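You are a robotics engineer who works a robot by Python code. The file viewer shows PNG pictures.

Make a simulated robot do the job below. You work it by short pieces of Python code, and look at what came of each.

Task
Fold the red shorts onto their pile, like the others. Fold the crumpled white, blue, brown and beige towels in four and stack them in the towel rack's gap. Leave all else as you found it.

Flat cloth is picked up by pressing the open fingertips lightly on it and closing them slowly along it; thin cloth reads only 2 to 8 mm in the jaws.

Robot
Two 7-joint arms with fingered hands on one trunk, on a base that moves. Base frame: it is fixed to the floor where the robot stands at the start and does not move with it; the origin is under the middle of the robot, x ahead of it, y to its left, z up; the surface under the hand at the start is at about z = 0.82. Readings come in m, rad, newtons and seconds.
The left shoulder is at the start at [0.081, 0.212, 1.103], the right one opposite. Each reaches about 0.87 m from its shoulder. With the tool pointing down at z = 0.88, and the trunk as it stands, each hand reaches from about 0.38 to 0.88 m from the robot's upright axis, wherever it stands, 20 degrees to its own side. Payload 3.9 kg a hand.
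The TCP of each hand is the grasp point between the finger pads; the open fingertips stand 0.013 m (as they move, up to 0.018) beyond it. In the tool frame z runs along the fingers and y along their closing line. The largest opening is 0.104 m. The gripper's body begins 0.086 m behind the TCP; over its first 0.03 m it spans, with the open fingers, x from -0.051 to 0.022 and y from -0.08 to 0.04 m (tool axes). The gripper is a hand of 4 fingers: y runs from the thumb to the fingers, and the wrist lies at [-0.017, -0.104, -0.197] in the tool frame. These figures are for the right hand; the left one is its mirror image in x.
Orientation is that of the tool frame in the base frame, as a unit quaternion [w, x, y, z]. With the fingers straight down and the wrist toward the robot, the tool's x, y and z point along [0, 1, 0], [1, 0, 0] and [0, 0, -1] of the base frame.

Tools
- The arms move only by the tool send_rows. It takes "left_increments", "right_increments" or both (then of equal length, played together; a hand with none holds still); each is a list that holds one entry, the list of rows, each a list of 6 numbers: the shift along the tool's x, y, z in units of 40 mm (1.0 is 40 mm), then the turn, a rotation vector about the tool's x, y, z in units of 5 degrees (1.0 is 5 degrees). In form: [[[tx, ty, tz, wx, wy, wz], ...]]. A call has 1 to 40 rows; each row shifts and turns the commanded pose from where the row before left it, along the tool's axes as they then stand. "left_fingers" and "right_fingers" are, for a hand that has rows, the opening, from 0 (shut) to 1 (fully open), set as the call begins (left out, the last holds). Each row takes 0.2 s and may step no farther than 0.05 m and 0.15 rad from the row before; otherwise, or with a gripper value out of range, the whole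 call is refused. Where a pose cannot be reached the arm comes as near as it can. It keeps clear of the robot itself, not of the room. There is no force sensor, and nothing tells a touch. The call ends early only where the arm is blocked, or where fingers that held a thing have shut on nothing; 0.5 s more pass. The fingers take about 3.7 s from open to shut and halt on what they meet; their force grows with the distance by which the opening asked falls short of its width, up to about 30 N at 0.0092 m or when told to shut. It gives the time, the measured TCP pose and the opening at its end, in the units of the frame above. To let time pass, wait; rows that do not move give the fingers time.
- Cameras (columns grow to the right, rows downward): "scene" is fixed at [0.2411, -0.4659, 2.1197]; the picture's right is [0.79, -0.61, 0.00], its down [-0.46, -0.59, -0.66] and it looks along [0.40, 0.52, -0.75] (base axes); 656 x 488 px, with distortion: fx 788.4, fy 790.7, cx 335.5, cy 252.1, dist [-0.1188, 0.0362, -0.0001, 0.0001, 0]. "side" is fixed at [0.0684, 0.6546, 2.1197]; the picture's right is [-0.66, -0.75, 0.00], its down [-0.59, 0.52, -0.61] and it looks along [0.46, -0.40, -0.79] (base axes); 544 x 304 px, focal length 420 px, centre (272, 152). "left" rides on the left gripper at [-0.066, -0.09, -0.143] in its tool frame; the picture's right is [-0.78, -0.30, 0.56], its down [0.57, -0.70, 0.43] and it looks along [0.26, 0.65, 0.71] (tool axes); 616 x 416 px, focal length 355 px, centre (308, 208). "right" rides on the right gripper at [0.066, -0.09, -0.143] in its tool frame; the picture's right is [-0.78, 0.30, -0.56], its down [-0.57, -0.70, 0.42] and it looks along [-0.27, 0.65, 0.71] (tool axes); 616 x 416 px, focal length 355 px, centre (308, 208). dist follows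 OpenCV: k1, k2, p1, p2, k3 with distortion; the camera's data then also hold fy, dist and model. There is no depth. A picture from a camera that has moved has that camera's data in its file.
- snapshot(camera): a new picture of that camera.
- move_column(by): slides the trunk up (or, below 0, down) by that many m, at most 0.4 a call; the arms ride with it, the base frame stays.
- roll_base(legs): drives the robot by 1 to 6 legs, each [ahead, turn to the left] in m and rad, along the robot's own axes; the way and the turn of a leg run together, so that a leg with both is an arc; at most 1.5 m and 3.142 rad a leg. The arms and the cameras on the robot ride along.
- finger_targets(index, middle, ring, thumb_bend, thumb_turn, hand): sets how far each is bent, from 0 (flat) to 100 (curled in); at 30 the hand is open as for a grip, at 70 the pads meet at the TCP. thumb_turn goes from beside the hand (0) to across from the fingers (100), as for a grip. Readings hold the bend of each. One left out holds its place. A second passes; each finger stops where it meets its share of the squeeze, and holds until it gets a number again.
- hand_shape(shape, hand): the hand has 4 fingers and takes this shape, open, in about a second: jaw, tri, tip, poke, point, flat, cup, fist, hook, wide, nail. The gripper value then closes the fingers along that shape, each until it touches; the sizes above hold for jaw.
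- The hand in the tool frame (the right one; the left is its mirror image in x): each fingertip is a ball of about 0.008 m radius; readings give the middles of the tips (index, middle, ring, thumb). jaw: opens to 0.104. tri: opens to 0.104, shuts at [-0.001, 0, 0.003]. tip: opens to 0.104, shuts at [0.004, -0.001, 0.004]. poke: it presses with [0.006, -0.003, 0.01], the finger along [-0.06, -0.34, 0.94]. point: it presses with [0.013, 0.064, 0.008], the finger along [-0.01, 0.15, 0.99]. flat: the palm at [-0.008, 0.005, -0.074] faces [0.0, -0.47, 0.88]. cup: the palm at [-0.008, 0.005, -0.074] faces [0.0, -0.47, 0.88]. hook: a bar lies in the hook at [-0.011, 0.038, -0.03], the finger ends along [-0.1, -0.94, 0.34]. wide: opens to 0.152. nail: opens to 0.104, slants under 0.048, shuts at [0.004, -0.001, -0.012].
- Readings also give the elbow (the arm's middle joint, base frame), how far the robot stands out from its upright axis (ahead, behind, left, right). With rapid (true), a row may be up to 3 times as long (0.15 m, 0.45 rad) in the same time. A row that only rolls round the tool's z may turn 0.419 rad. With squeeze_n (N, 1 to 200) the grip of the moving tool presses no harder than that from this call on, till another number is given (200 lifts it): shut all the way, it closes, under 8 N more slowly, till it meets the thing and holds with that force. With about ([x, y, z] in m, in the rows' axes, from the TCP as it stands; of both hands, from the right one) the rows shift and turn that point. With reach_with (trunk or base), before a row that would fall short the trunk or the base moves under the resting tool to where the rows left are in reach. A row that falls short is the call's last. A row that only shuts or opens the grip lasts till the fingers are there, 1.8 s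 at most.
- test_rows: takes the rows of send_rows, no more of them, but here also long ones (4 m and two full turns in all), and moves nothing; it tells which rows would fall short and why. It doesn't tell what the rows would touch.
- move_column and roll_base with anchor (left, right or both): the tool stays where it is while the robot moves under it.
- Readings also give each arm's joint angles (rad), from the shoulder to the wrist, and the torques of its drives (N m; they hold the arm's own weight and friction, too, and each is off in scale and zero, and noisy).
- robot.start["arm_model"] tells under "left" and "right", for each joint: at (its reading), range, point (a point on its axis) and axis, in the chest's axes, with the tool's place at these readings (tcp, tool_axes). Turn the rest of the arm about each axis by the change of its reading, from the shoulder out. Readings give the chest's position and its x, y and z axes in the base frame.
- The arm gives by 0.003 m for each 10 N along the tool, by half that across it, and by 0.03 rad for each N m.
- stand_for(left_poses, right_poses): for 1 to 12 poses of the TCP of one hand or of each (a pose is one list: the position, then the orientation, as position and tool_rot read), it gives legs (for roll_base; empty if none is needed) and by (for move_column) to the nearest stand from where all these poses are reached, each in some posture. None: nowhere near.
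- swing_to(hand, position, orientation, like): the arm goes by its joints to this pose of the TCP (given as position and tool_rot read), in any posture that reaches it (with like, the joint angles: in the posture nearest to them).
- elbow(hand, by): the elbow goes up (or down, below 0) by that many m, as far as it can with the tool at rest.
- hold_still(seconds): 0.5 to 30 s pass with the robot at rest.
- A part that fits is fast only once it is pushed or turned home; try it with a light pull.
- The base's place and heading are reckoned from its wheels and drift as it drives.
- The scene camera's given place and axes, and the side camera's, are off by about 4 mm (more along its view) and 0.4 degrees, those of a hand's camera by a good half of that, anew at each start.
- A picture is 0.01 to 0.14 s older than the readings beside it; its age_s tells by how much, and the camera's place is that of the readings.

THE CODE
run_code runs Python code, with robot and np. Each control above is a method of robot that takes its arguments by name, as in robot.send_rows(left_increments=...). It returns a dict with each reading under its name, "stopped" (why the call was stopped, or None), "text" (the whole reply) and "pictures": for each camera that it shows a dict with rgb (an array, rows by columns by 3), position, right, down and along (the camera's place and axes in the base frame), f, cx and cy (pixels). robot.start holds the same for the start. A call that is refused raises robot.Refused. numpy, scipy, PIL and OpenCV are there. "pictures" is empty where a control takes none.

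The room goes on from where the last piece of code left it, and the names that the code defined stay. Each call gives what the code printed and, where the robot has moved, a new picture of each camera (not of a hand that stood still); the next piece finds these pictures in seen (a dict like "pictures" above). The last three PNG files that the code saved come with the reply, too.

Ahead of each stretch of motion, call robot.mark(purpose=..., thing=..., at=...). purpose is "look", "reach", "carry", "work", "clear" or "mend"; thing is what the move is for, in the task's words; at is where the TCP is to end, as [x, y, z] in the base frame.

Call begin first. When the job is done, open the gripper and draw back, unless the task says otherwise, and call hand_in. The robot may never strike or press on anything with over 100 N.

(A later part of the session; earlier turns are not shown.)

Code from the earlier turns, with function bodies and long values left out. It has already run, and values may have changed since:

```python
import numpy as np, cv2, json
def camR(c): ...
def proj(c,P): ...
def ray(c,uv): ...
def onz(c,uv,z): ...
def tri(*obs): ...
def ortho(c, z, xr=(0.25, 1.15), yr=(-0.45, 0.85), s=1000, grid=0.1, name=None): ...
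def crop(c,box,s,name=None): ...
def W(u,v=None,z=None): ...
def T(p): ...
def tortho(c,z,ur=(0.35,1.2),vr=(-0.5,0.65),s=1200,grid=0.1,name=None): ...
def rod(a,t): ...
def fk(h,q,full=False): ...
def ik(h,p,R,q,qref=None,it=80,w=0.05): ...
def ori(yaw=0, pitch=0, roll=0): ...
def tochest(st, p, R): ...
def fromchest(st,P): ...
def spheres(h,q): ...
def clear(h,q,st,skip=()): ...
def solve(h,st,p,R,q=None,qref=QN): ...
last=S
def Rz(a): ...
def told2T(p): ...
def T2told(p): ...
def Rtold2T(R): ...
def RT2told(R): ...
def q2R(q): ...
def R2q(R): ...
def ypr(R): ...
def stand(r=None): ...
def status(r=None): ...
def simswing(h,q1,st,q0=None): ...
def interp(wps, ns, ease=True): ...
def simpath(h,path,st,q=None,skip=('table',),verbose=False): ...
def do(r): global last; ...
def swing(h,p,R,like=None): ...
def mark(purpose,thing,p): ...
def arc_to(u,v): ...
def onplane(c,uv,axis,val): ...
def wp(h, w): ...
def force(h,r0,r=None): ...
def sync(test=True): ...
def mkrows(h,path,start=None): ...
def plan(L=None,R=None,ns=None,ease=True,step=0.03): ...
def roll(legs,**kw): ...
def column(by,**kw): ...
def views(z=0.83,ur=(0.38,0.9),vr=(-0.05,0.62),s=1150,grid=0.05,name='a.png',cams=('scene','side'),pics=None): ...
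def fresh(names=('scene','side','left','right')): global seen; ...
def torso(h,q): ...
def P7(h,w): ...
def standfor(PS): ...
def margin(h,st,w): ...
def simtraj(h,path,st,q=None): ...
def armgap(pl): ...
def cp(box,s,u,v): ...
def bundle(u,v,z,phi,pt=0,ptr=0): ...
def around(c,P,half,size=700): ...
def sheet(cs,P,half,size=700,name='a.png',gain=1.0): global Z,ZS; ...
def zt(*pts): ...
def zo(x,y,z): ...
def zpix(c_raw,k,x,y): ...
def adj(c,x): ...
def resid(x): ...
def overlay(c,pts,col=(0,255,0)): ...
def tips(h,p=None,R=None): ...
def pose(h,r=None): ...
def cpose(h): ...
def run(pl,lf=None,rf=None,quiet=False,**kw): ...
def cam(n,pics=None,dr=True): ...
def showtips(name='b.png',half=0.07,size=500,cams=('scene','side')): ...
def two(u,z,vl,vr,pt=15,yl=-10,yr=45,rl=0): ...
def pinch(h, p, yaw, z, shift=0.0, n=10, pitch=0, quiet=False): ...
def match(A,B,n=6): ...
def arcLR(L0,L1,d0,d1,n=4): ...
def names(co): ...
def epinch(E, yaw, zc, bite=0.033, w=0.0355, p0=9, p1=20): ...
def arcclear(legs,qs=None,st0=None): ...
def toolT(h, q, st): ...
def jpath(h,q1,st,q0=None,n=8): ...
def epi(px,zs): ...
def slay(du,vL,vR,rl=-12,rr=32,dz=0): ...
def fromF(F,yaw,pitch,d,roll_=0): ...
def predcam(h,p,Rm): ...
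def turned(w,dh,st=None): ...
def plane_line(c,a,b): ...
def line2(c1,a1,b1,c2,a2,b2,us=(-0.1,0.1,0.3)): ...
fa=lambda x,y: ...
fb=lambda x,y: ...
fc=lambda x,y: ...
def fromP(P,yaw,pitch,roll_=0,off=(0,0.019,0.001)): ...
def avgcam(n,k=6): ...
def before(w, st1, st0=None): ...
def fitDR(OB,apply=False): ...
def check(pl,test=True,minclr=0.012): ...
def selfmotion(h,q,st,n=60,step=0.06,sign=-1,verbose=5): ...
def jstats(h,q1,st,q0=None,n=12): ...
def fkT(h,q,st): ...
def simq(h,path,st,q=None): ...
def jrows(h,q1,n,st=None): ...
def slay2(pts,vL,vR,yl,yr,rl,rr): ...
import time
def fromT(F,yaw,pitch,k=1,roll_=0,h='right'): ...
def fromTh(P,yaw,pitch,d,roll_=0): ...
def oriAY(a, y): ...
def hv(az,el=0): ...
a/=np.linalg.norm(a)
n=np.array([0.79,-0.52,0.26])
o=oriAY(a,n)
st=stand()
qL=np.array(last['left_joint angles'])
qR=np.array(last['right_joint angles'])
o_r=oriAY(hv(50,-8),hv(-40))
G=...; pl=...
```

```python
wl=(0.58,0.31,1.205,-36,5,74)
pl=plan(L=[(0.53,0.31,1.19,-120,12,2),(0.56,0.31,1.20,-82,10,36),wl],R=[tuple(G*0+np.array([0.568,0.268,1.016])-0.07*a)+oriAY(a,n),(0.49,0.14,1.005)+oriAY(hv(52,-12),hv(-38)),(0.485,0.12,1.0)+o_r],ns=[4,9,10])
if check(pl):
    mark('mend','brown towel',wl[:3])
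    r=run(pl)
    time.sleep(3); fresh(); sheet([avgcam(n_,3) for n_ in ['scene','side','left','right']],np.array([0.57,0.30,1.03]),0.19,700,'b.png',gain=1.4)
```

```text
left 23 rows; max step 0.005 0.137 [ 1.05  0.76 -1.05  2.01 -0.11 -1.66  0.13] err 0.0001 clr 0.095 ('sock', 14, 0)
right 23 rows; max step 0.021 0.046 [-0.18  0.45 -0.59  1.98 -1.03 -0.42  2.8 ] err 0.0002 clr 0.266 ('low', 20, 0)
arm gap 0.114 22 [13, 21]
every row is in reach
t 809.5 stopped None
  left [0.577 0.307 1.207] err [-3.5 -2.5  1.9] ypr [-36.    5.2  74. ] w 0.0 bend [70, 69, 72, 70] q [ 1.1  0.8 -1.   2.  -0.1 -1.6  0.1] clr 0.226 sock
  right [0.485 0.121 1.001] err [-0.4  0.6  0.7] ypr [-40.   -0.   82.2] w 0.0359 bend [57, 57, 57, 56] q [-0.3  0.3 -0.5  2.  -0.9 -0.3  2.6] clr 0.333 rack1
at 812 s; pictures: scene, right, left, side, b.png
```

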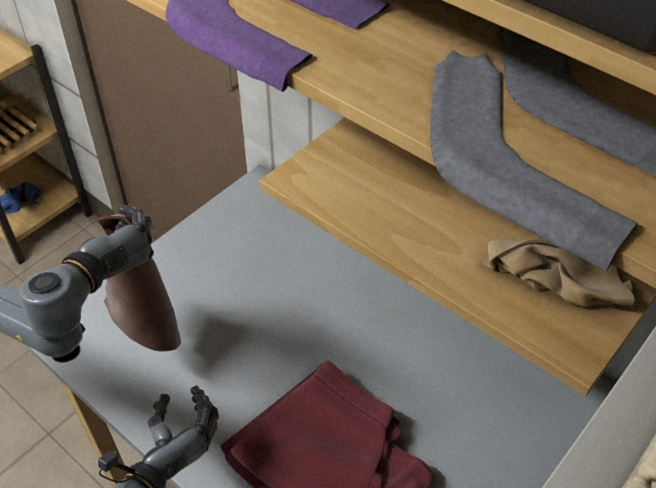

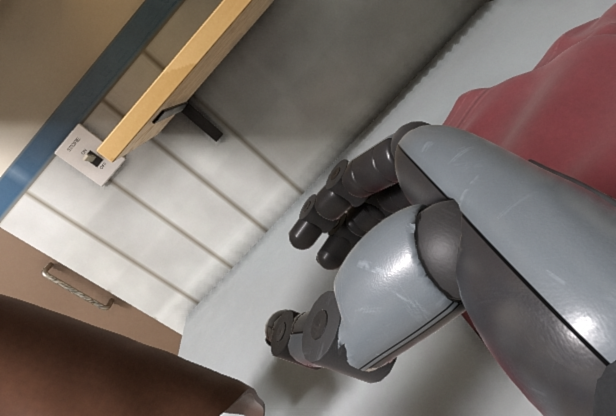

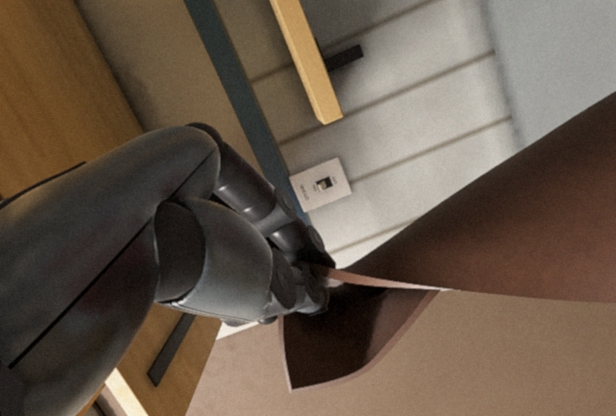

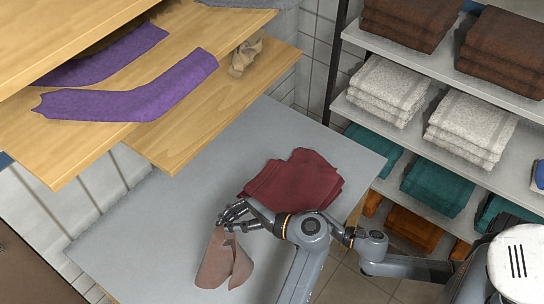

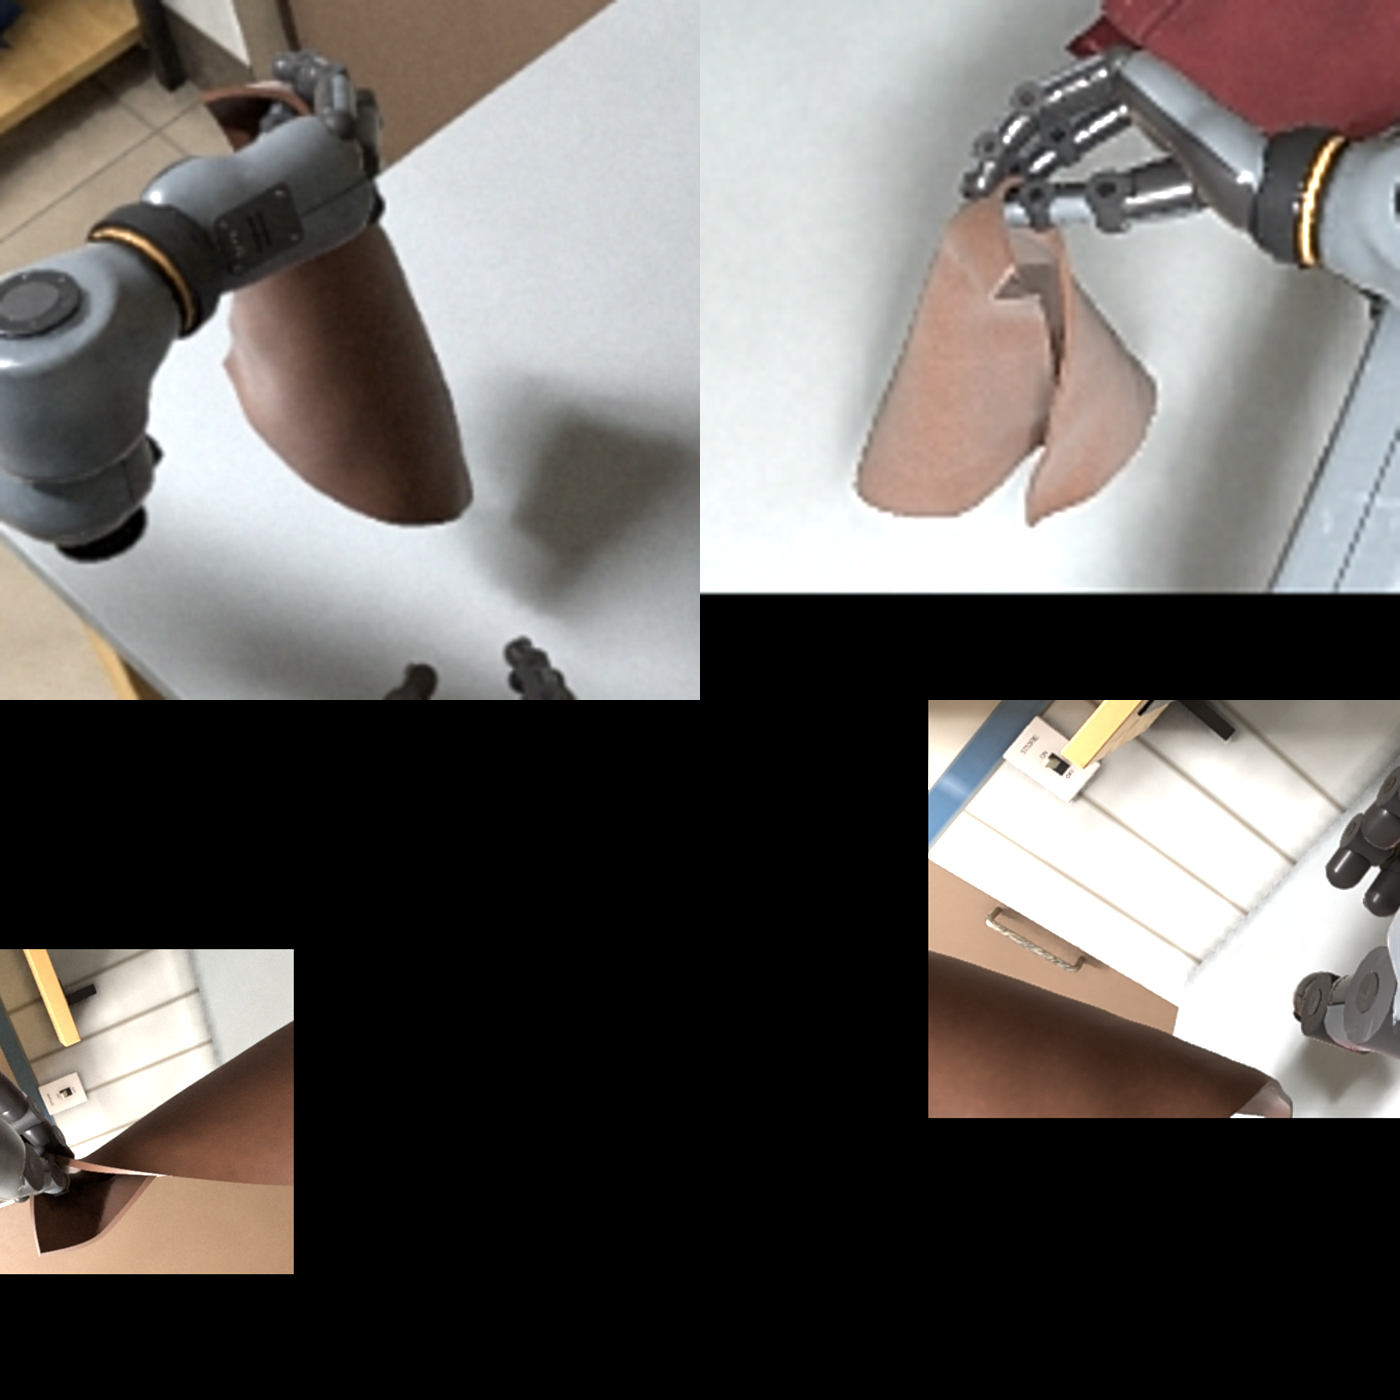

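```python
print('D',zt((225,365),(1031,523)))
print('A',zt((203,97),(996,296),(39,1252)))
print('bottom'); match([(225,365),(245,410),(300,470),(360,512),(420,524),(460,517),(472,495)],[(1031,523),(1080,503),(1125,462),(1150,420),(1157,390),(1140,355)],2)
print('C?',zt((472,495),(1270,1080)),zt((420,524),(1235,1115)))
for zz in (0.86,0.9,0.94): print(zz,'B lobe',zo(857,485,zz),zo(960,515,zz),zo(1040,448,zz))
```

```text
D (array([0.53 , 0.372, 0.999]), array([0.001, 0.001]))
A (array([0.548, 0.344, 1.224]), array([0.006, 0.009, 0.007]))
bottom
[225. 365.] [1035.  521.] (array([0.529, 0.371, 1.001]), array([0., 0.]))
[245. 410.] [1145.  429.] (array([0.503, 0.308, 1.04 ]), array([0., 0.]))
[245. 410.] [1145.  429.] (array([0.503, 0.308, 1.04 ]), array([0., 0.]))
[300. 470.] [1106.  479.] (array([0.527, 0.318, 0.952]), array([0., 0.]))
[300. 470.] [1106.  479.] (array([0.527, 0.318, 0.952]), array([0., 0.]))
[360. 512.] [1152.  411.] (array([0.531, 0.271, 0.95 ]), array([0., 0.]))
[360. 512.] [1152.  411.] (array([0.531, 0.271, 0.95 ]), array([0., 0.]))
[420. 524.] [1147.  370.] (array([0.553, 0.248, 0.936]), array([0., 0.]))
[420. 524.] [1147.  370.] (array([0.553, 0.248, 0.936]), array([0., 0.]))
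[460. 517.] [1140.  355.] (array([0.569, 0.24 , 0.927]), array([0.004, 0.004]))
[460. 517.] [1140.  355.] (array([0.569, 0.24 , 0.927]), array([0.004, 0.004]))
[472. 495.] [1140.  355.] (array([0.574, 0.241, 0.934]), array([0.011, 0.011]))
C? (array([0.6  , 0.268, 0.896]), array([0.002, 0.002])) (array([0.553, 0.26 , 0.929]), array([0.006, 0.006]))
0.86 B lobe [0.671 0.386 0.86 ] [0.609 0.362 0.86 ] [0.597 0.302 0.86 ]
0.9 B lobe [0.656 0.393 0.9  ] [0.596 0.371 0.9  ] [0.584 0.312 0.9  ]
0.94 B lobe [0.641 0.401 0.94 ] [0.583 0.379 0.94 ] [0.572 0.323 0.94 ]
at 812 s; pictures: none, as the robot has not moved
```

```python
wl=(0.53,0.31,1.188,-122,12,0)
pl=plan(L=[(0.56,0.31,1.20,-82,10,36),wl],R=[(0.487,0.125,1.0)+oriAY(hv(52,-10),hv(-38)),(0.50,0.15,1.01)+oriAY(hv(54,-13),hv(-36))],ns=[10,10])
if check(pl):
    mark('mend','brown towel',wl[:3])
    r=run(pl)
    time.sleep(3); fresh(); sheet([avgcam(n_,4) for n_ in ['scene','side','left','right']],np.array([0.55,0.27,1.0]),0.15,700,'b.png',gain=1.5)
```

```text
left 20 rows; max step 0.004 0.130 [ 1.3   0.77 -0.59  1.17  2.14 -1.91 -1.2 ] err 0.0001 clr 0.092 ('sock', 14, 19)
right 20 rows; max step 0.004 0.008 [-0.07  0.43 -0.66  2.02 -0.69 -0.54  2.44] err 0.0001 clr 0.294 ('rack1', 5, 18)
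arm gap 0.125 0 [13, 21]
every row is in reach
t 816.7 stopped None
  left [0.527 0.307 1.189] err [-2.7 -2.7  1.2] ypr [-121.9   12.     0.3] w 0.0 bend [70, 68, 72, 70] q [ 1.3  0.8 -0.6  1.1  2.1 -1.9 -1.2] clr 0.088 sock
  right [0.501 0.15  1.011] err [0.8 0.2 0.7] ypr [-35.9  -0.1  77.1] w 0.0359 bend [57, 57, 57, 56] q [-0.1  0.4 -0.7  2.  -0.7 -0.5  2.4] clr 0.295 rack1
at 819 s; pictures: scene, right, left, side, b.png
```

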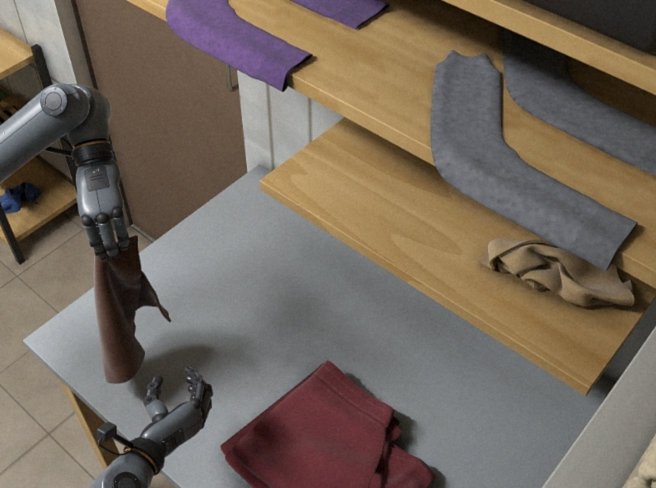

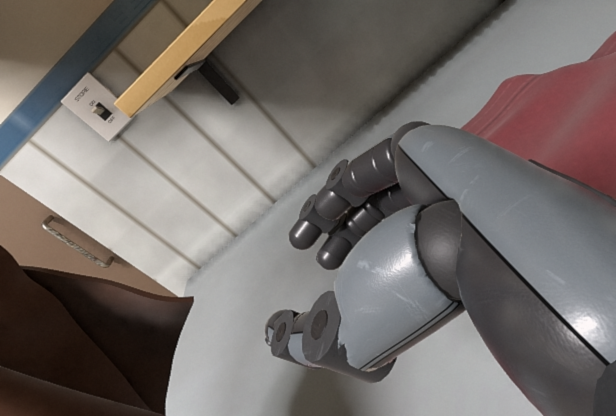

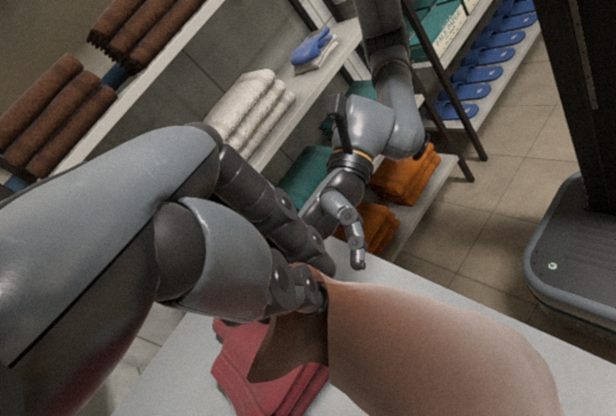

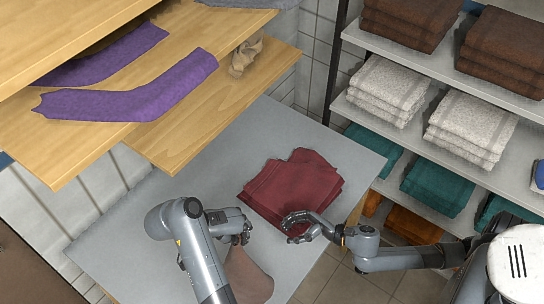

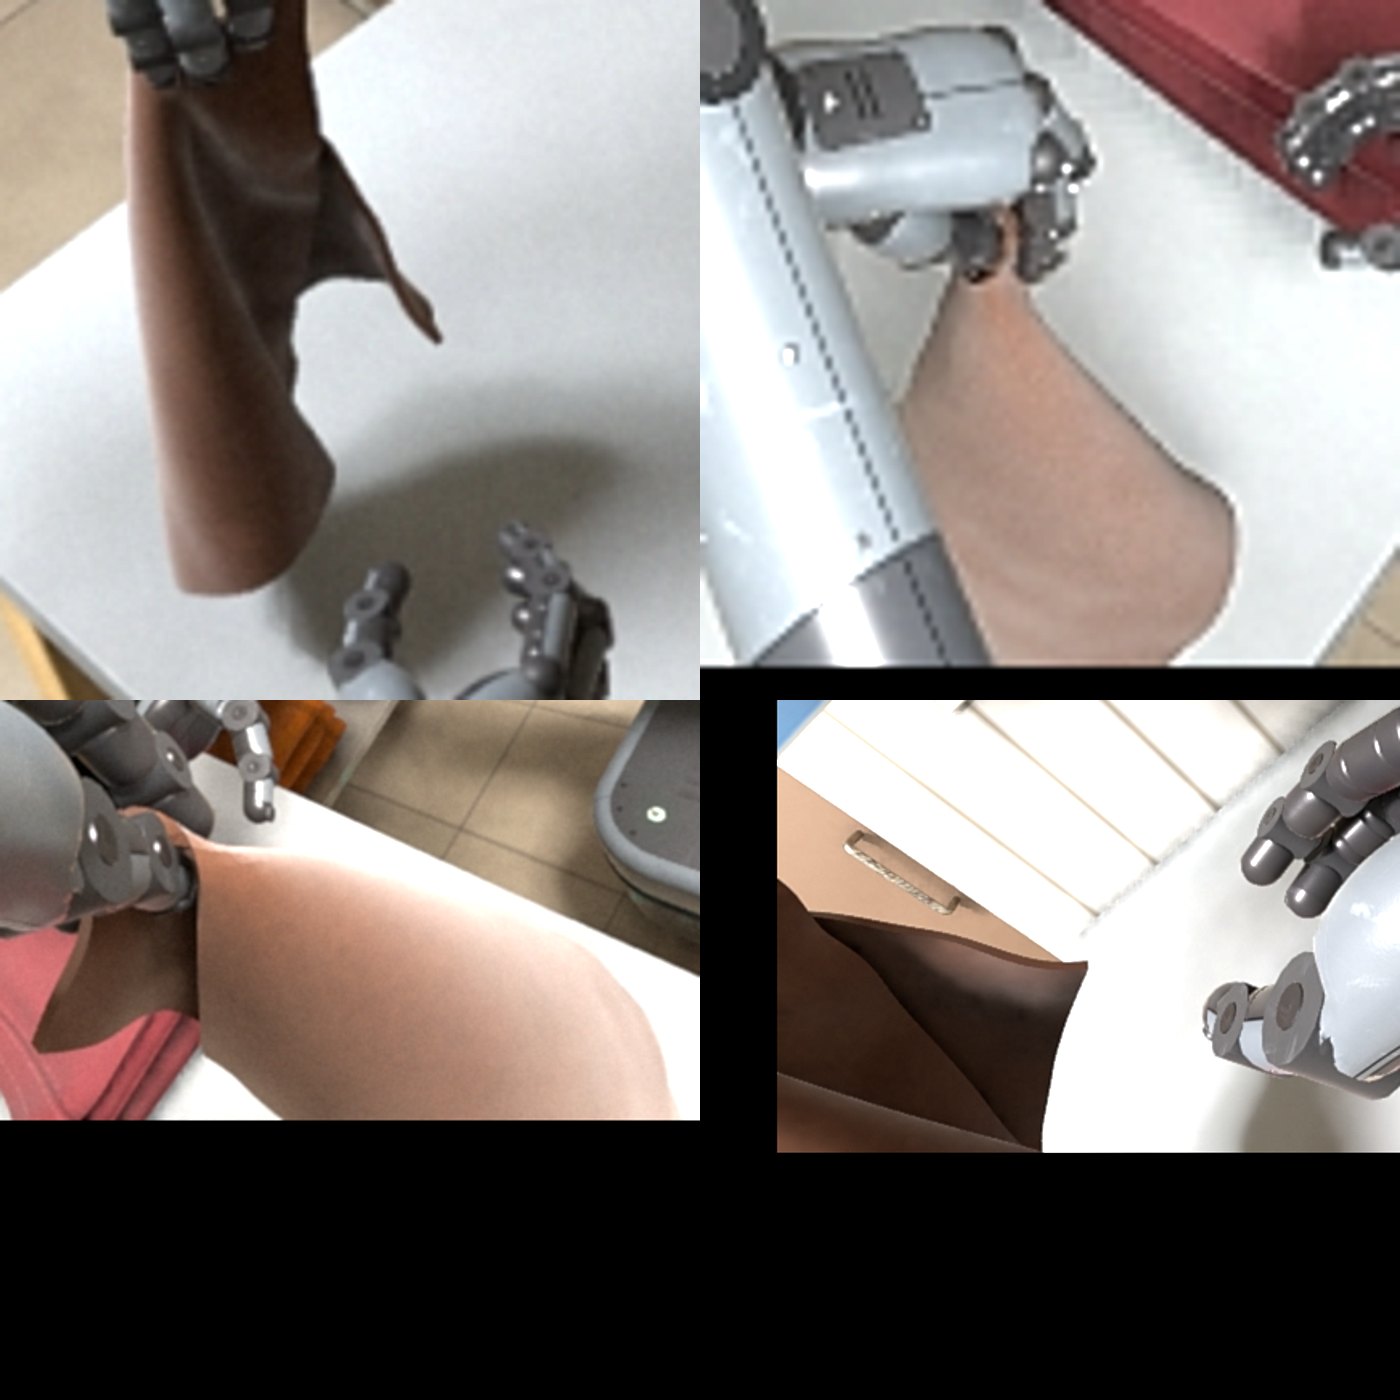

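```python
print('D',zt((439,341),(1087,964)))
print('edge up'); match([(439,341),(410,310),(390,272),(378,230),(355,185),(325,140)],[(1087,964),(1040,964),(1000,955),(950,937),(880,922),(815,915)],2)
print('edge low'); match([(439,338),(430,305),(400,283),(370,278),(335,278),(305,290)],[(1087,966),(1070,1005),(1055,1050),(1045,1100),(1041,1150)],2)
```

```text
D (array([0.575, 0.242, 1.009]), array([0., 0.]))
edge up
[439. 341.] [1087.  964.] (array([0.575, 0.242, 1.009]), array([0., 0.]))
[410. 310.] [1042.  964.] (array([0.572, 0.252, 1.025]), array([0., 0.]))
[410. 310.] [1042.  964.] (array([0.572, 0.252, 1.025]), array([0., 0.]))
[390. 272.] [996. 954.] (array([0.573, 0.262, 1.042]), array([0., 0.]))
[390. 272.] [996. 954.] (array([0.573, 0.262, 1.042]), array([0., 0.]))
[378. 230.] [950. 937.] (array([0.577, 0.27 , 1.059]), array([0., 0.]))
[378. 230.] [950. 937.] (array([0.577, 0.27 , 1.059]), array([0., 0.]))
[355. 185.] [892. 924.] (array([0.578, 0.281, 1.079]), array([0., 0.]))
[355. 185.] [892. 924.] (array([0.578, 0.281, 1.079]), array([0., 0.]))
[325. 140.] [826. 916.] (array([0.578, 0.294, 1.099]), array([0., 0.]))
edge low
[439. 338.] [1087.  966.] (array([0.577, 0.244, 1.008]), array([0., 0.]))
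[430. 305.] [1076.  992.] (array([0.592, 0.269, 0.994]), array([0., 0.]))
[430. 305.] [1076.  992.] (array([0.592, 0.269, 0.994]), array([0., 0.]))
[400. 283.] [1059. 1037.] (array([0.598, 0.3  , 0.977]), array([0., 0.]))
[400. 283.] [1059. 1037.] (array([0.598, 0.3  , 0.977]), array([0., 0.]))
[370. 278.] [1050. 1075.] (array([0.596, 0.322, 0.964]), array([0., 0.]))
[370. 278.] [1050. 1075.] (array([0.596, 0.322, 0.964]), array([0., 0.]))
[335. 278.] [1043. 1123.] (array([0.593, 0.347, 0.945]), array([0., 0.]))
[335. 278.] [1043. 1123.] (array([0.593, 0.347, 0.945]), array([0., 0.]))
[305. 290.] [1041. 1150.] (array([0.582, 0.355, 0.94 ]), array([0.002, 0.002]))
at 819 s; pictures: none, as the robot has not moved
```

```python
a=np.array([0.49,0.78,-0.38]); a/=np.linalg.norm(a); n=np.array([0.88,-0.40,0.25])
o=oriAY(a,n); G=np.array([0.587,0.276,1.020])-0.003*a; print(o)
pl=plan(R=[tuple(G-0.055*a)+o,tuple(G)+o],ns=[6,5])
if check(pl):
    mark('reach','brown towel',G)
    r=run(pl); print(tips('right').round(3))
    time.sleep(1); fresh(); sheet([avgcam(n_,3) for n_ in ['scene','right']],G,0.07,650,'b.png',gain=1.5)
```

```text
(-25.76659105888701, 15.05471840466151, 66.73962309816159)
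right 11 rows; max step 0.021 0.081 [ 0.4   0.28 -0.81  1.61 -0.66 -0.57  2.27] err 0.0002 clr 0.229 ('low', 20, 10)
arm gap 0.141 10 [20, 21]
every row is in reach
t 821.3 stopped None
  right [0.586 0.274 1.022] err [0.1 0.4 0.5] ypr [-25.6  15.1  66.6] w 0.0359 bend [57, 57, 57, 56] q [ 0.4  0.3 -0.8  1.6 -0.7 -0.6  2.3] clr 0.229 low
[[0.609 0.271 1.035]
 [0.609 0.261 1.017]
 [0.609 0.249 0.999]
 [0.564 0.287 1.014]]
at 822 s; pictures: scene, right, side, b.png
```

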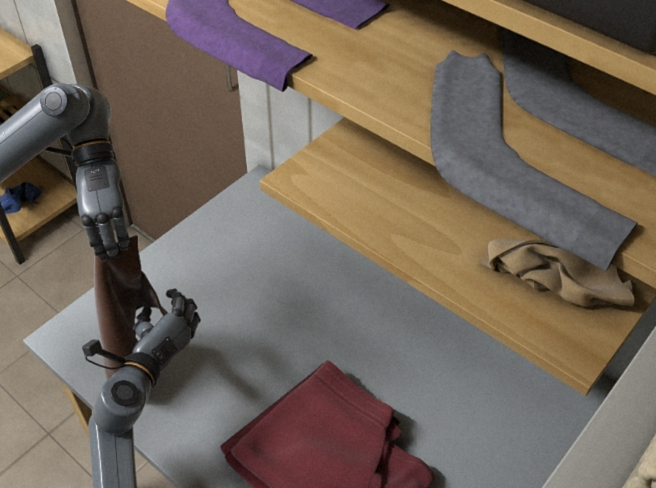

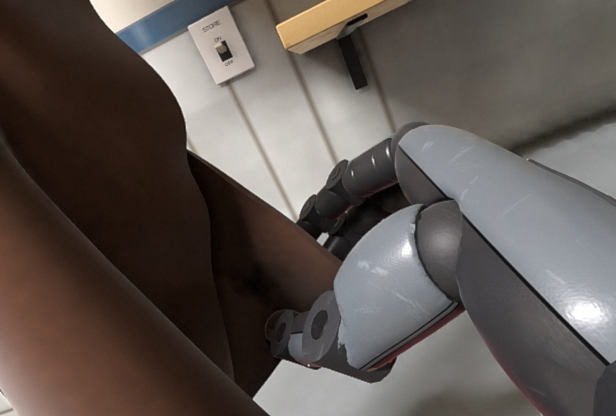

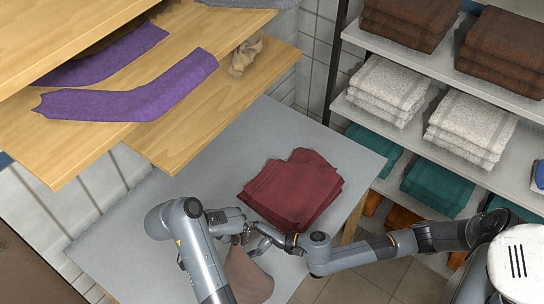

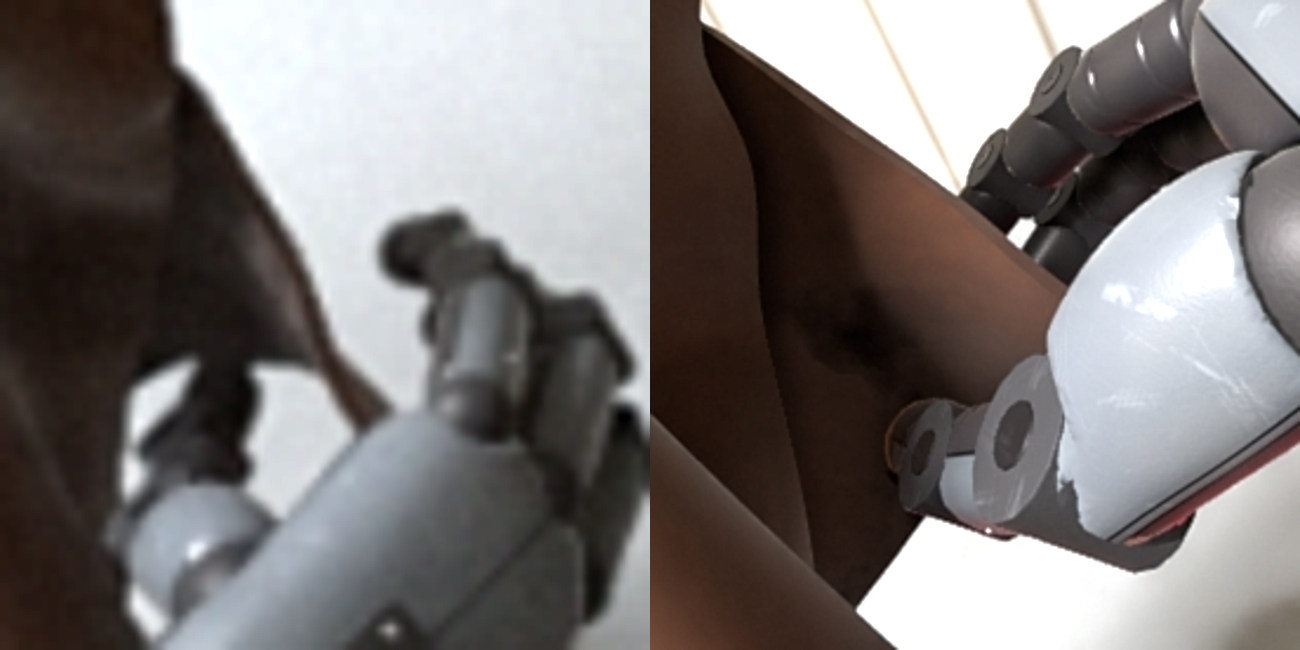

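```python
pl=plan(R=[tuple(G)+o],ns=[8]); r=run(pl,rf=0); 
wl=(0.52,0.365,1.15,-124,10,0); wr=(0.548,0.192,1.145,2,10,22)
pl=plan(L=[(0.525,0.335,1.175,-123,11,0),wl],R=[(0.575,0.215,1.06,-12,12,48),wr],ns=[7,8])
print([round(float(np.linalg.norm(x[0]-y[0])),3) for x,y in zip(pl['left'],pl['right'])])
if check(pl):
    mark('mend','brown towel',wr[:3])
    r=run(pl)
    time.sleep(3); fresh(); sheet([avgcam(n_,4) for n_ in ['scene','side','left','right']],np.array([0.53,0.29,1.02]),0.2,700,'b.png',gain=1.5)
```

```text
t 825.5 stopped None
  right [0.585 0.274 1.022] err [-0.3  0.1  0.7] ypr [-25.6  15.1  66.6] w 0.0 bend [70, 71, 72, 70] q [ 0.4  0.3 -0.8  1.6 -0.7 -0.6  2.3] clr 0.23 low
[0.177, 0.175, 0.174, 0.173, 0.174, 0.174, 0.174, 0.172, 0.169, 0.167, 0.166, 0.168, 0.17, 0.173, 0.175]
left 15 rows; max step 0.006 0.004 [ 1.18  0.86 -0.56  1.25  2.12 -1.96 -1.3 ] err 0.0001 clr 0.093 ('sock', 14, 0)
right 15 rows; max step 0.014 0.073 [ 1.11  0.94 -0.98  2.11  0.74 -1.17  1.5 ] err 0.0001 clr 0.212 ('low', 20, 6)
arm gap 0.111 9 [19, 21]
every row is in reach
t 829.0 stopped None
  left [0.516 0.361 1.152] err [-3.6 -4.4  2.3] ypr [-123.9   10.3    0.3] w 0.0 bend [70, 68, 72, 70] q [ 1.2  0.9 -0.6  1.2  2.2 -1.9 -1.3] clr 0.117 sock
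  right [0.547 0.194 1.145] err [-1.4  2.4 -0.1] ypr [ 2.1 10.2 21.9] w 0.0 bend [71, 71, 72, 70] q [ 1.1  0.9 -1.   2.1  0.7 -1.2  1.5] clr 0.215 rack2
at 831 s; pictures: scene, right, left, side, b.png
```

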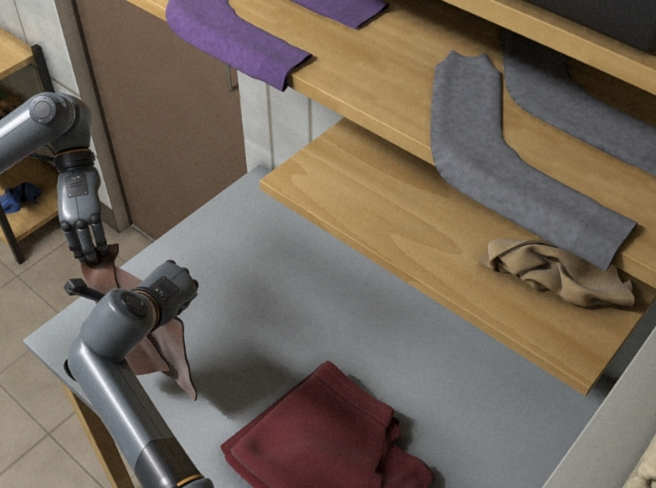

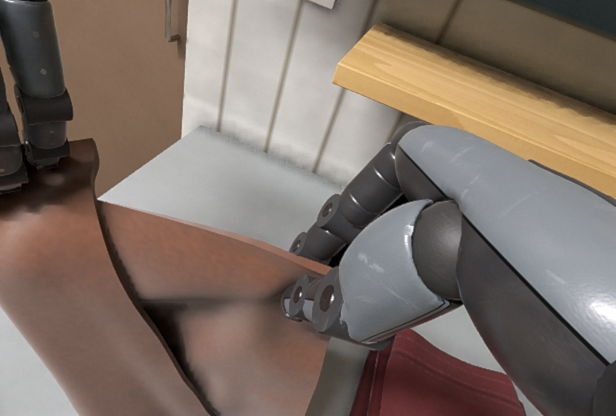

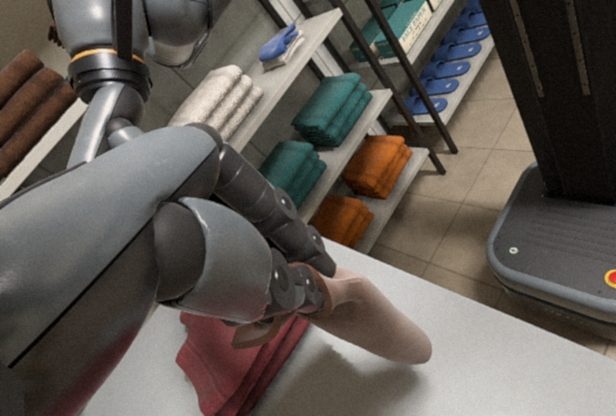

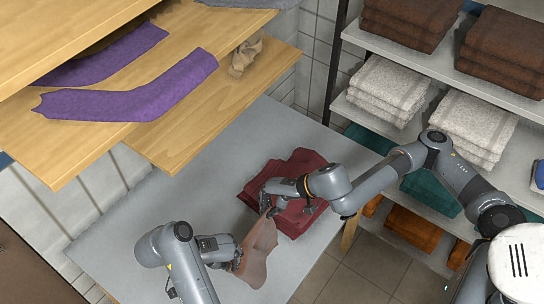

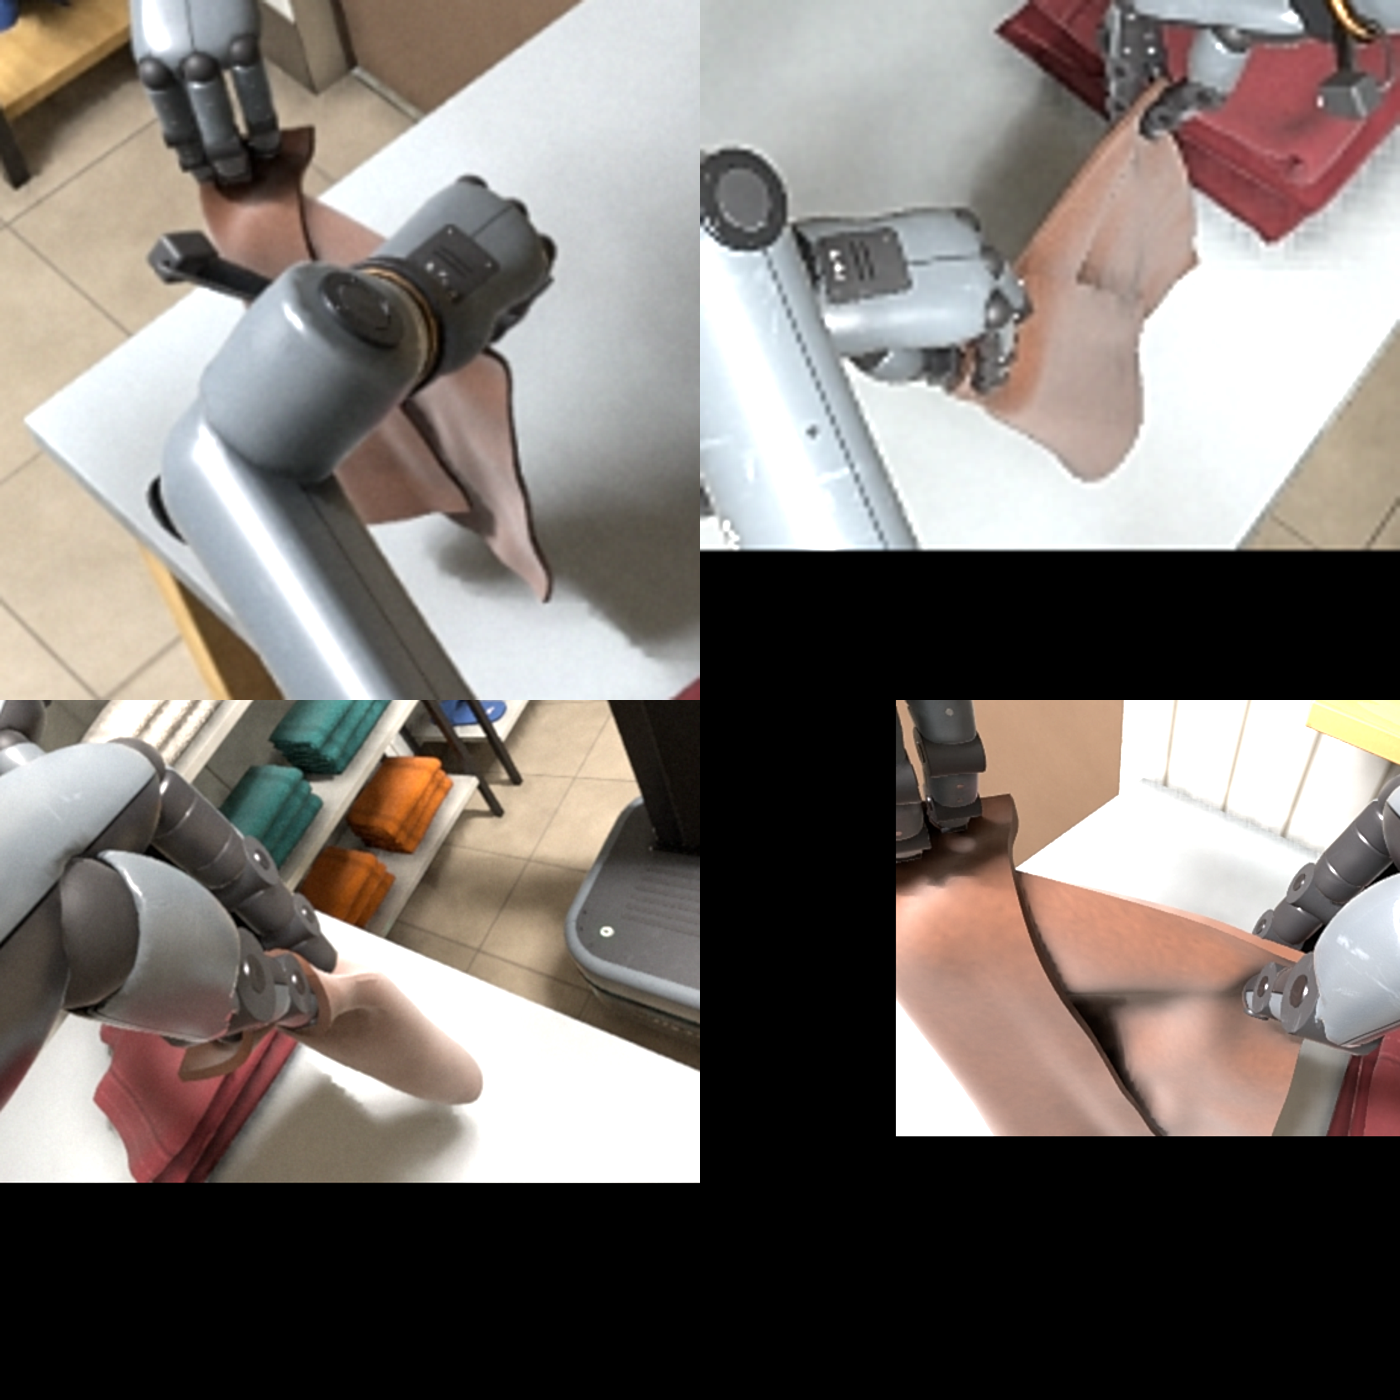

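```python
print('B',zt((470,512),(1082,280)),'C',zt((547,600),(1197,260)),'loop',zt((1090,481),(478,1095)),'A',zt((314,127),(1010,797)))
match([(470,512),(420,517),(370,523)],[(1082,280),(1130,290),(1142,330),(1140,420),(1120,465)],2)
print('right edge'); match([(505,365),(513,440),(525,500),(547,580)],[(1175,140),(1190,200),(1197,260)],2)
for wl in [(0.48,0.365,1.12,-130,5,-30),(0.46,0.365,1.10,-135,0,-35),(0.48,0.365,1.10,-115,0,-45),(0.48,0.365,1.10,-100,0,-50),(0.46,0.365,1.10,-150,-10,-20)]:
    pl=plan(L=[wl],ns=[10]); print(wl,simpath('left',pl['left'],stand()))
```

```text
B (array([0.553, 0.215, 0.93 ]), array([0.02, 0.02])) C (array([0.53 , 0.148, 0.903]), array([0., 0.])) loop (array([0.507, 0.293, 0.872]), array([0.002, 0.002])) A (array([0.568, 0.33 , 1.154]), array([0.001, 0.001]))
[470. 512.] [1137.  313.] (array([0.531, 0.21 , 0.932]), array([0., 0.]))
[420. 517.] [1141.  364.] (array([0.511, 0.234, 0.927]), array([0., 0.]))
[420. 517.] [1141.  364.] (array([0.511, 0.234, 0.927]), array([0., 0.]))
[370. 523.] [1138.  424.] (array([0.493, 0.261, 0.914]), array([0., 0.]))
right edge
[505. 365.] [1175.  140.] (array([0.543, 0.168, 1.093]), array([0.009, 0.009]))
[513. 440.] [1179.  155.] (array([0.539, 0.157, 1.049]), array([0., 0.]))
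[513. 440.] [1179.  155.] (array([0.539, 0.157, 1.049]), array([0., 0.]))
[525. 500.] [1188.  192.] (array([0.535, 0.153, 0.999]), array([0., 0.]))
[525. 500.] [1188.  192.] (array([0.535, 0.153, 0.999]), array([0., 0.]))
[547. 580.] [1195.  242.] (array([0.533, 0.147, 0.924]), array([0., 0.]))
(0.48, 0.365, 1.12, -130, 5, -30) (array([ 1.766,  0.718, -1.779,  0.949,  2.729, -1.977, -1.507]), np.float64(0.0131), (np.float64(0.114), 'sock', 13, 3))
(0.46, 0.365, 1.1, -135, 0, -35) (array([ 1.735,  0.742, -1.726,  1.119,  2.598, -1.977, -1.431]), np.float64(0.0052), (np.float64(0.121), 'sock', 13, 1))
(0.48, 0.365, 1.1, -115, 0, -45) (array([ 1.695,  0.575, -1.862,  0.696,  2.823, -1.977, -1.242]), np.float64(0.0425), (np.float64(0.117), 'sock', 13, 2))
(0.48, 0.365, 1.1, -100, 0, -50) (array([ 1.555,  0.703, -1.562,  0.759,  2.728, -1.977, -0.924]), np.float64(0.02), (np.float64(0.12), 'sock', 13, 2))
(0.46, 0.365, 1.1, -150, -10, -20) (array([ 1.446,  0.927, -1.173,  1.554,  2.13 , -1.977, -1.424]), np.float64(0.0009), (np.float64(0.123), 'sock', 13, 0))
at 831 s; pictures: none, as the robot has not moved
```

```python
pts=[(0.43,1.135),(0.398,1.095),(0.402,1.058),(0.50,1.025),(0.585,0.955),(0.628,0.872)]
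pl_=[5,2,2,4,4,5]
Lw=[(u-0.015+0.015*k/5,0.362,z+0.005,-124,p,0) for k,((u,z),p) in enumerate(zip(pts,[6,4,2,-2,-6,-10]))]
Rw=[(u,0.192,z,2,p,rl) for (u,z),p,rl in zip(pts,[12,12,10,4,-2,-7],[22,22,20,16,12,10])]
pl=plan(L=Lw,R=Rw,ns=pl_); ok=check(pl)
st=stand(); q=simpath('left',pl['left'],st)[0]
for dz in (0,-0.06,-0.12):
  s1=(st[0],st[1],st[2],st[3]+dz)
  for yaw,pit in ((-140,-10),(-155,-10),(-170,-15)):
    path=interp([pl['left'][-1],wp('left',(0.62,0.29,0.92,(yaw-124)/2,-10,0)),wp('left',(0.632,0.21,0.865,yaw,pit,0))],[6,6],False)
    print(dz,yaw,simpath('left',path,s1,q))
```

```text
left 22 rows; max step 0.032 0.018 [ 1.29  0.27 -0.93  0.26  1.6  -1.56 -2.01] err 0.0199 clr 0.134 ('sock', 14, 0)
right 22 rows; max step 0.032 0.034 [ 0.95  0.41 -1.08  1.24  0.66 -1.02  1.09] err 0.0469 clr 0.186 ('rack2', 5, 4)
arm gap 0.072 21 [18, 21]
left hand would fall short: row 20, 21, 22 (row 20: the arm is stretched; short by 0.014 m and 0.017 rad; the last pose is in reach with the trunk moved by -0.15 m; with reach_with the robot looks for a place from which the rows are in reach)
0 -140 (array([ 1.352,  0.011, -1.024,  0.22 ,  1.599, -1.536, -2.056]), np.float64(0.053), (np.float64(0.12), 'low', 14, 7))
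0 -155 (array([ 1.354,  0.013, -1.085,  0.263,  1.593, -1.61 , -2.254]), np.float64(0.0612), (np.float64(0.118), 'low', 14, 6))
0 -170 (array([ 1.371, -0.02 , -1.205,  0.263,  1.589, -1.599, -2.466]), np.float64(0.0511), (np.float64(0.116), 'low', 14, 6))
-0.06 -140 (array([ 1.448,  0.021, -0.971,  0.191,  1.594, -1.624, -2.038]), np.float64(0.0397), (np.float64(0.11), 'low', 14, 6))
-0.06 -155 (array([ 1.441,  0.032, -1.032,  0.256,  1.59 , -1.702, -2.229]), np.float64(0.049), (np.float64(0.108), 'low', 14, 7))
-0.06 -170 (array([ 1.407,  0.113, -1.15 ,  0.485,  1.584, -1.698, -2.348]), np.float64(0.039), (np.float64(0.106), 'low', 15, 7))
-0.12 -140 (array([ 1.531,  0.052, -0.92 ,  0.206,  1.59 , -1.714, -1.997]), np.float64(0.0319), (np.float64(0.103), 'low', 14, 7))
-0.12 -155 (array([ 1.523,  0.06 , -0.977,  0.268,  1.587, -1.792, -2.195]), np.float64(0.0414), (np.float64(0.103), 'low', 14, 7))
-0.12 -170 (array([ 1.547,  0.02 , -1.095,  0.254,  1.584, -1.788, -2.434]), np.float64(0.0316), (np.float64(0.102), 'low', 15, 7))
at 831 s; pictures: scene, side
```

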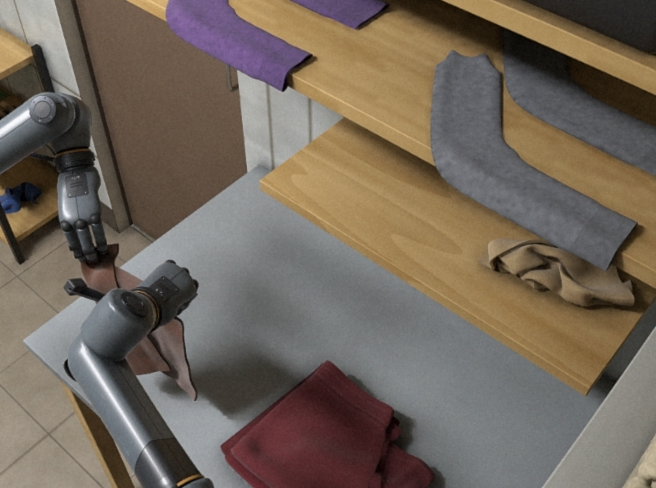

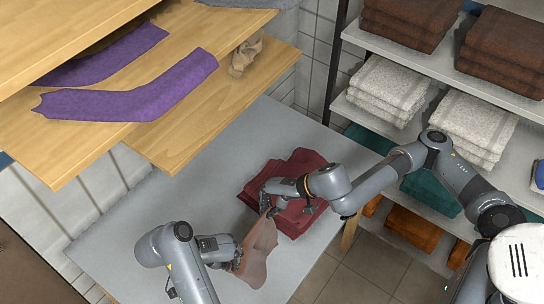

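```python
st=stand()
pts=[(0.445,1.12),(0.403,1.075),(0.403,1.005)]
Lw=[(u-0.018,0.362,z+0.004,-126,p,0) for (u,z),p in zip(pts,[6,2,-2])]
Rw=[(u,0.192,z,2,p,rl) for (u,z),p,rl in zip(pts,[6,2,2],[22,22,18])]
pl=plan(L=Lw,R=Rw,ns=[5,3,4]); ok=check(pl)
ql=simpath('left',pl['left'],st)[0]; qr=simpath('right',pl['right'],st)[0]
s1=(st[0]+0.125,st[1],st[2],st[3])
pL=interp([fkT('left',ql,s1),wp('left',(0.58,0.362,0.955,-126,-6,0)),wp('left',(0.625,0.36,0.88,-126,-10,0))],[4,5],False)
pR=interp([fkT('right',qr,s1),wp('right',(0.59,0.192,0.945,2,-3,14)),wp('right',(0.628,0.192,0.858,2,-7,10))],[4,5],False)
q,e,w=simpath('left',pL,s1,ql); print(q.round(2),e,w); print(simpath('right',pR,s1,qr))
for yaw,pit in ((-140,-10),(-155,-10),(-170,-15)):
    path=interp([pL[-1],wp('left',(0.62,0.29,0.92,(yaw-126)/2,-10,0)),wp('left',(0.632,0.21,0.865,yaw,pit,0))],[6,6],False)
    print(yaw,simpath('left',path,s1,q))
```

```text
left 12 rows; max step 0.023 0.025 [ 0.74  1.21 -0.67  2.06  2.   -1.53 -1.25] err 0.0002 clr 0.134 ('sock', 14, 0)
right 12 rows; max step 0.025 0.030 [ 0.78  0.94 -1.18  2.42  0.37 -1.34  1.69] err 0.0148 clr 0.186 ('rack2', 5, 5)
arm gap 0.102 11 [19, 20]
every row is in reach
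[ 0.87  0.83 -0.93  1.5   1.65 -1.48 -1.49] 0.0 (np.float64(0.161), 'low', 14, 8)
(array([ 0.857,  0.679, -1.306,  1.786,  0.504, -1.104,  1.48 ]), np.float64(0.0), (np.float64(0.206), 'low', 20, 3))
-140 (array([ 1.05 ,  0.427, -1.057,  1.218,  1.584, -1.505, -1.567]), np.float64(0.0), (np.float64(0.082), 'low', 15, 10))
-155 (array([ 1.095,  0.371, -1.089,  1.135,  1.593, -1.602, -1.812]), np.float64(0.0), (np.float64(0.076), 'low', 15, 9))
-170 (array([ 1.11 ,  0.379, -1.151,  1.214,  1.519, -1.629, -1.977]), np.float64(0.0), (np.float64(0.078), 'low', 15, 8))
at 831 s; pictures: scene, side
```

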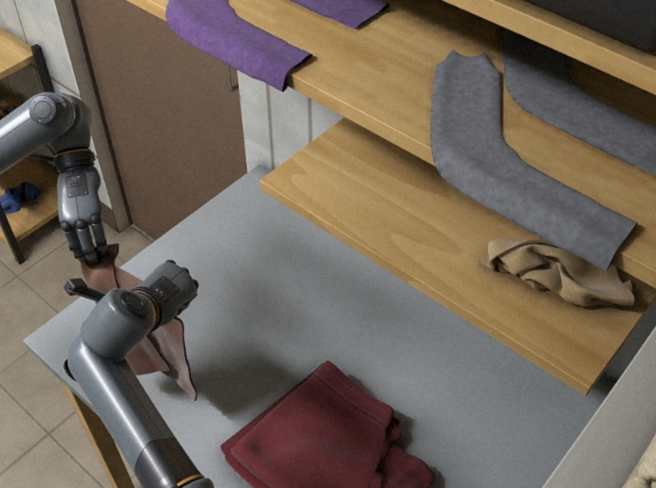

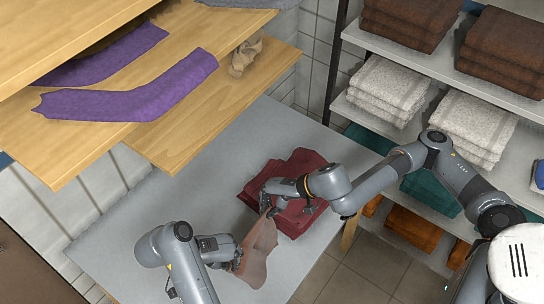

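```python
mark('work','brown towel',(0.628,0.192,0.858))
r=run(pl)
r=roll([(0.10,0)])
time.sleep(2); fresh(); sheet([avgcam(n_,4) for n_ in ['scene','side','left','right']],np.array([0.45,0.27,0.90]),0.17,700,'b.png',gain=1.5)
```

```text
t 833.8 stopped None
  left [0.382 0.357 1.011] err [-2.9 -4.5  1.7] ypr [-126.2   -1.5    0.3] w 0.0 bend [70, 68, 72, 70] q [ 0.8  1.2 -0.7  2.   2.  -1.5 -1.3] clr 0.309 sock
  right [0.403 0.194 1.005] err [-0.2  1.8  0.4] ypr [ 2.3  2.1 17.8] w 0.0 bend [71, 71, 72, 70] q [ 0.8  0.9 -1.1  2.4  0.4 -1.4  1.7] clr 0.209 rack2
t 835.6 stopped None stand [ 0.048  0.188 -0.452  1.247] out [0.56, 0.24, 0.54, 0.48]
  left [0.48  0.354 1.011] ypr [-126.7   -1.5    0.4] w 0.0 bend [70.0, 68.0, 72.0, 70.0, 100.0] q [ 0.76  1.21 -0.67  2.04  2.02 -1.53 -1.27] clr (np.float64(0.246), 'sock', 14)
  right [0.5   0.19  1.006] ypr [ 1.9  2.2 17.8] w 0.0 bend [71.0, 71.0, 72.0, 70.0, 100.0] q [ 0.75  0.91 -1.14  2.42  0.36 -1.36  1.66] clr (np.float64(0.207), 'rack2', 5)
at 837 s; pictures: scene, right, left, side, b.png
```

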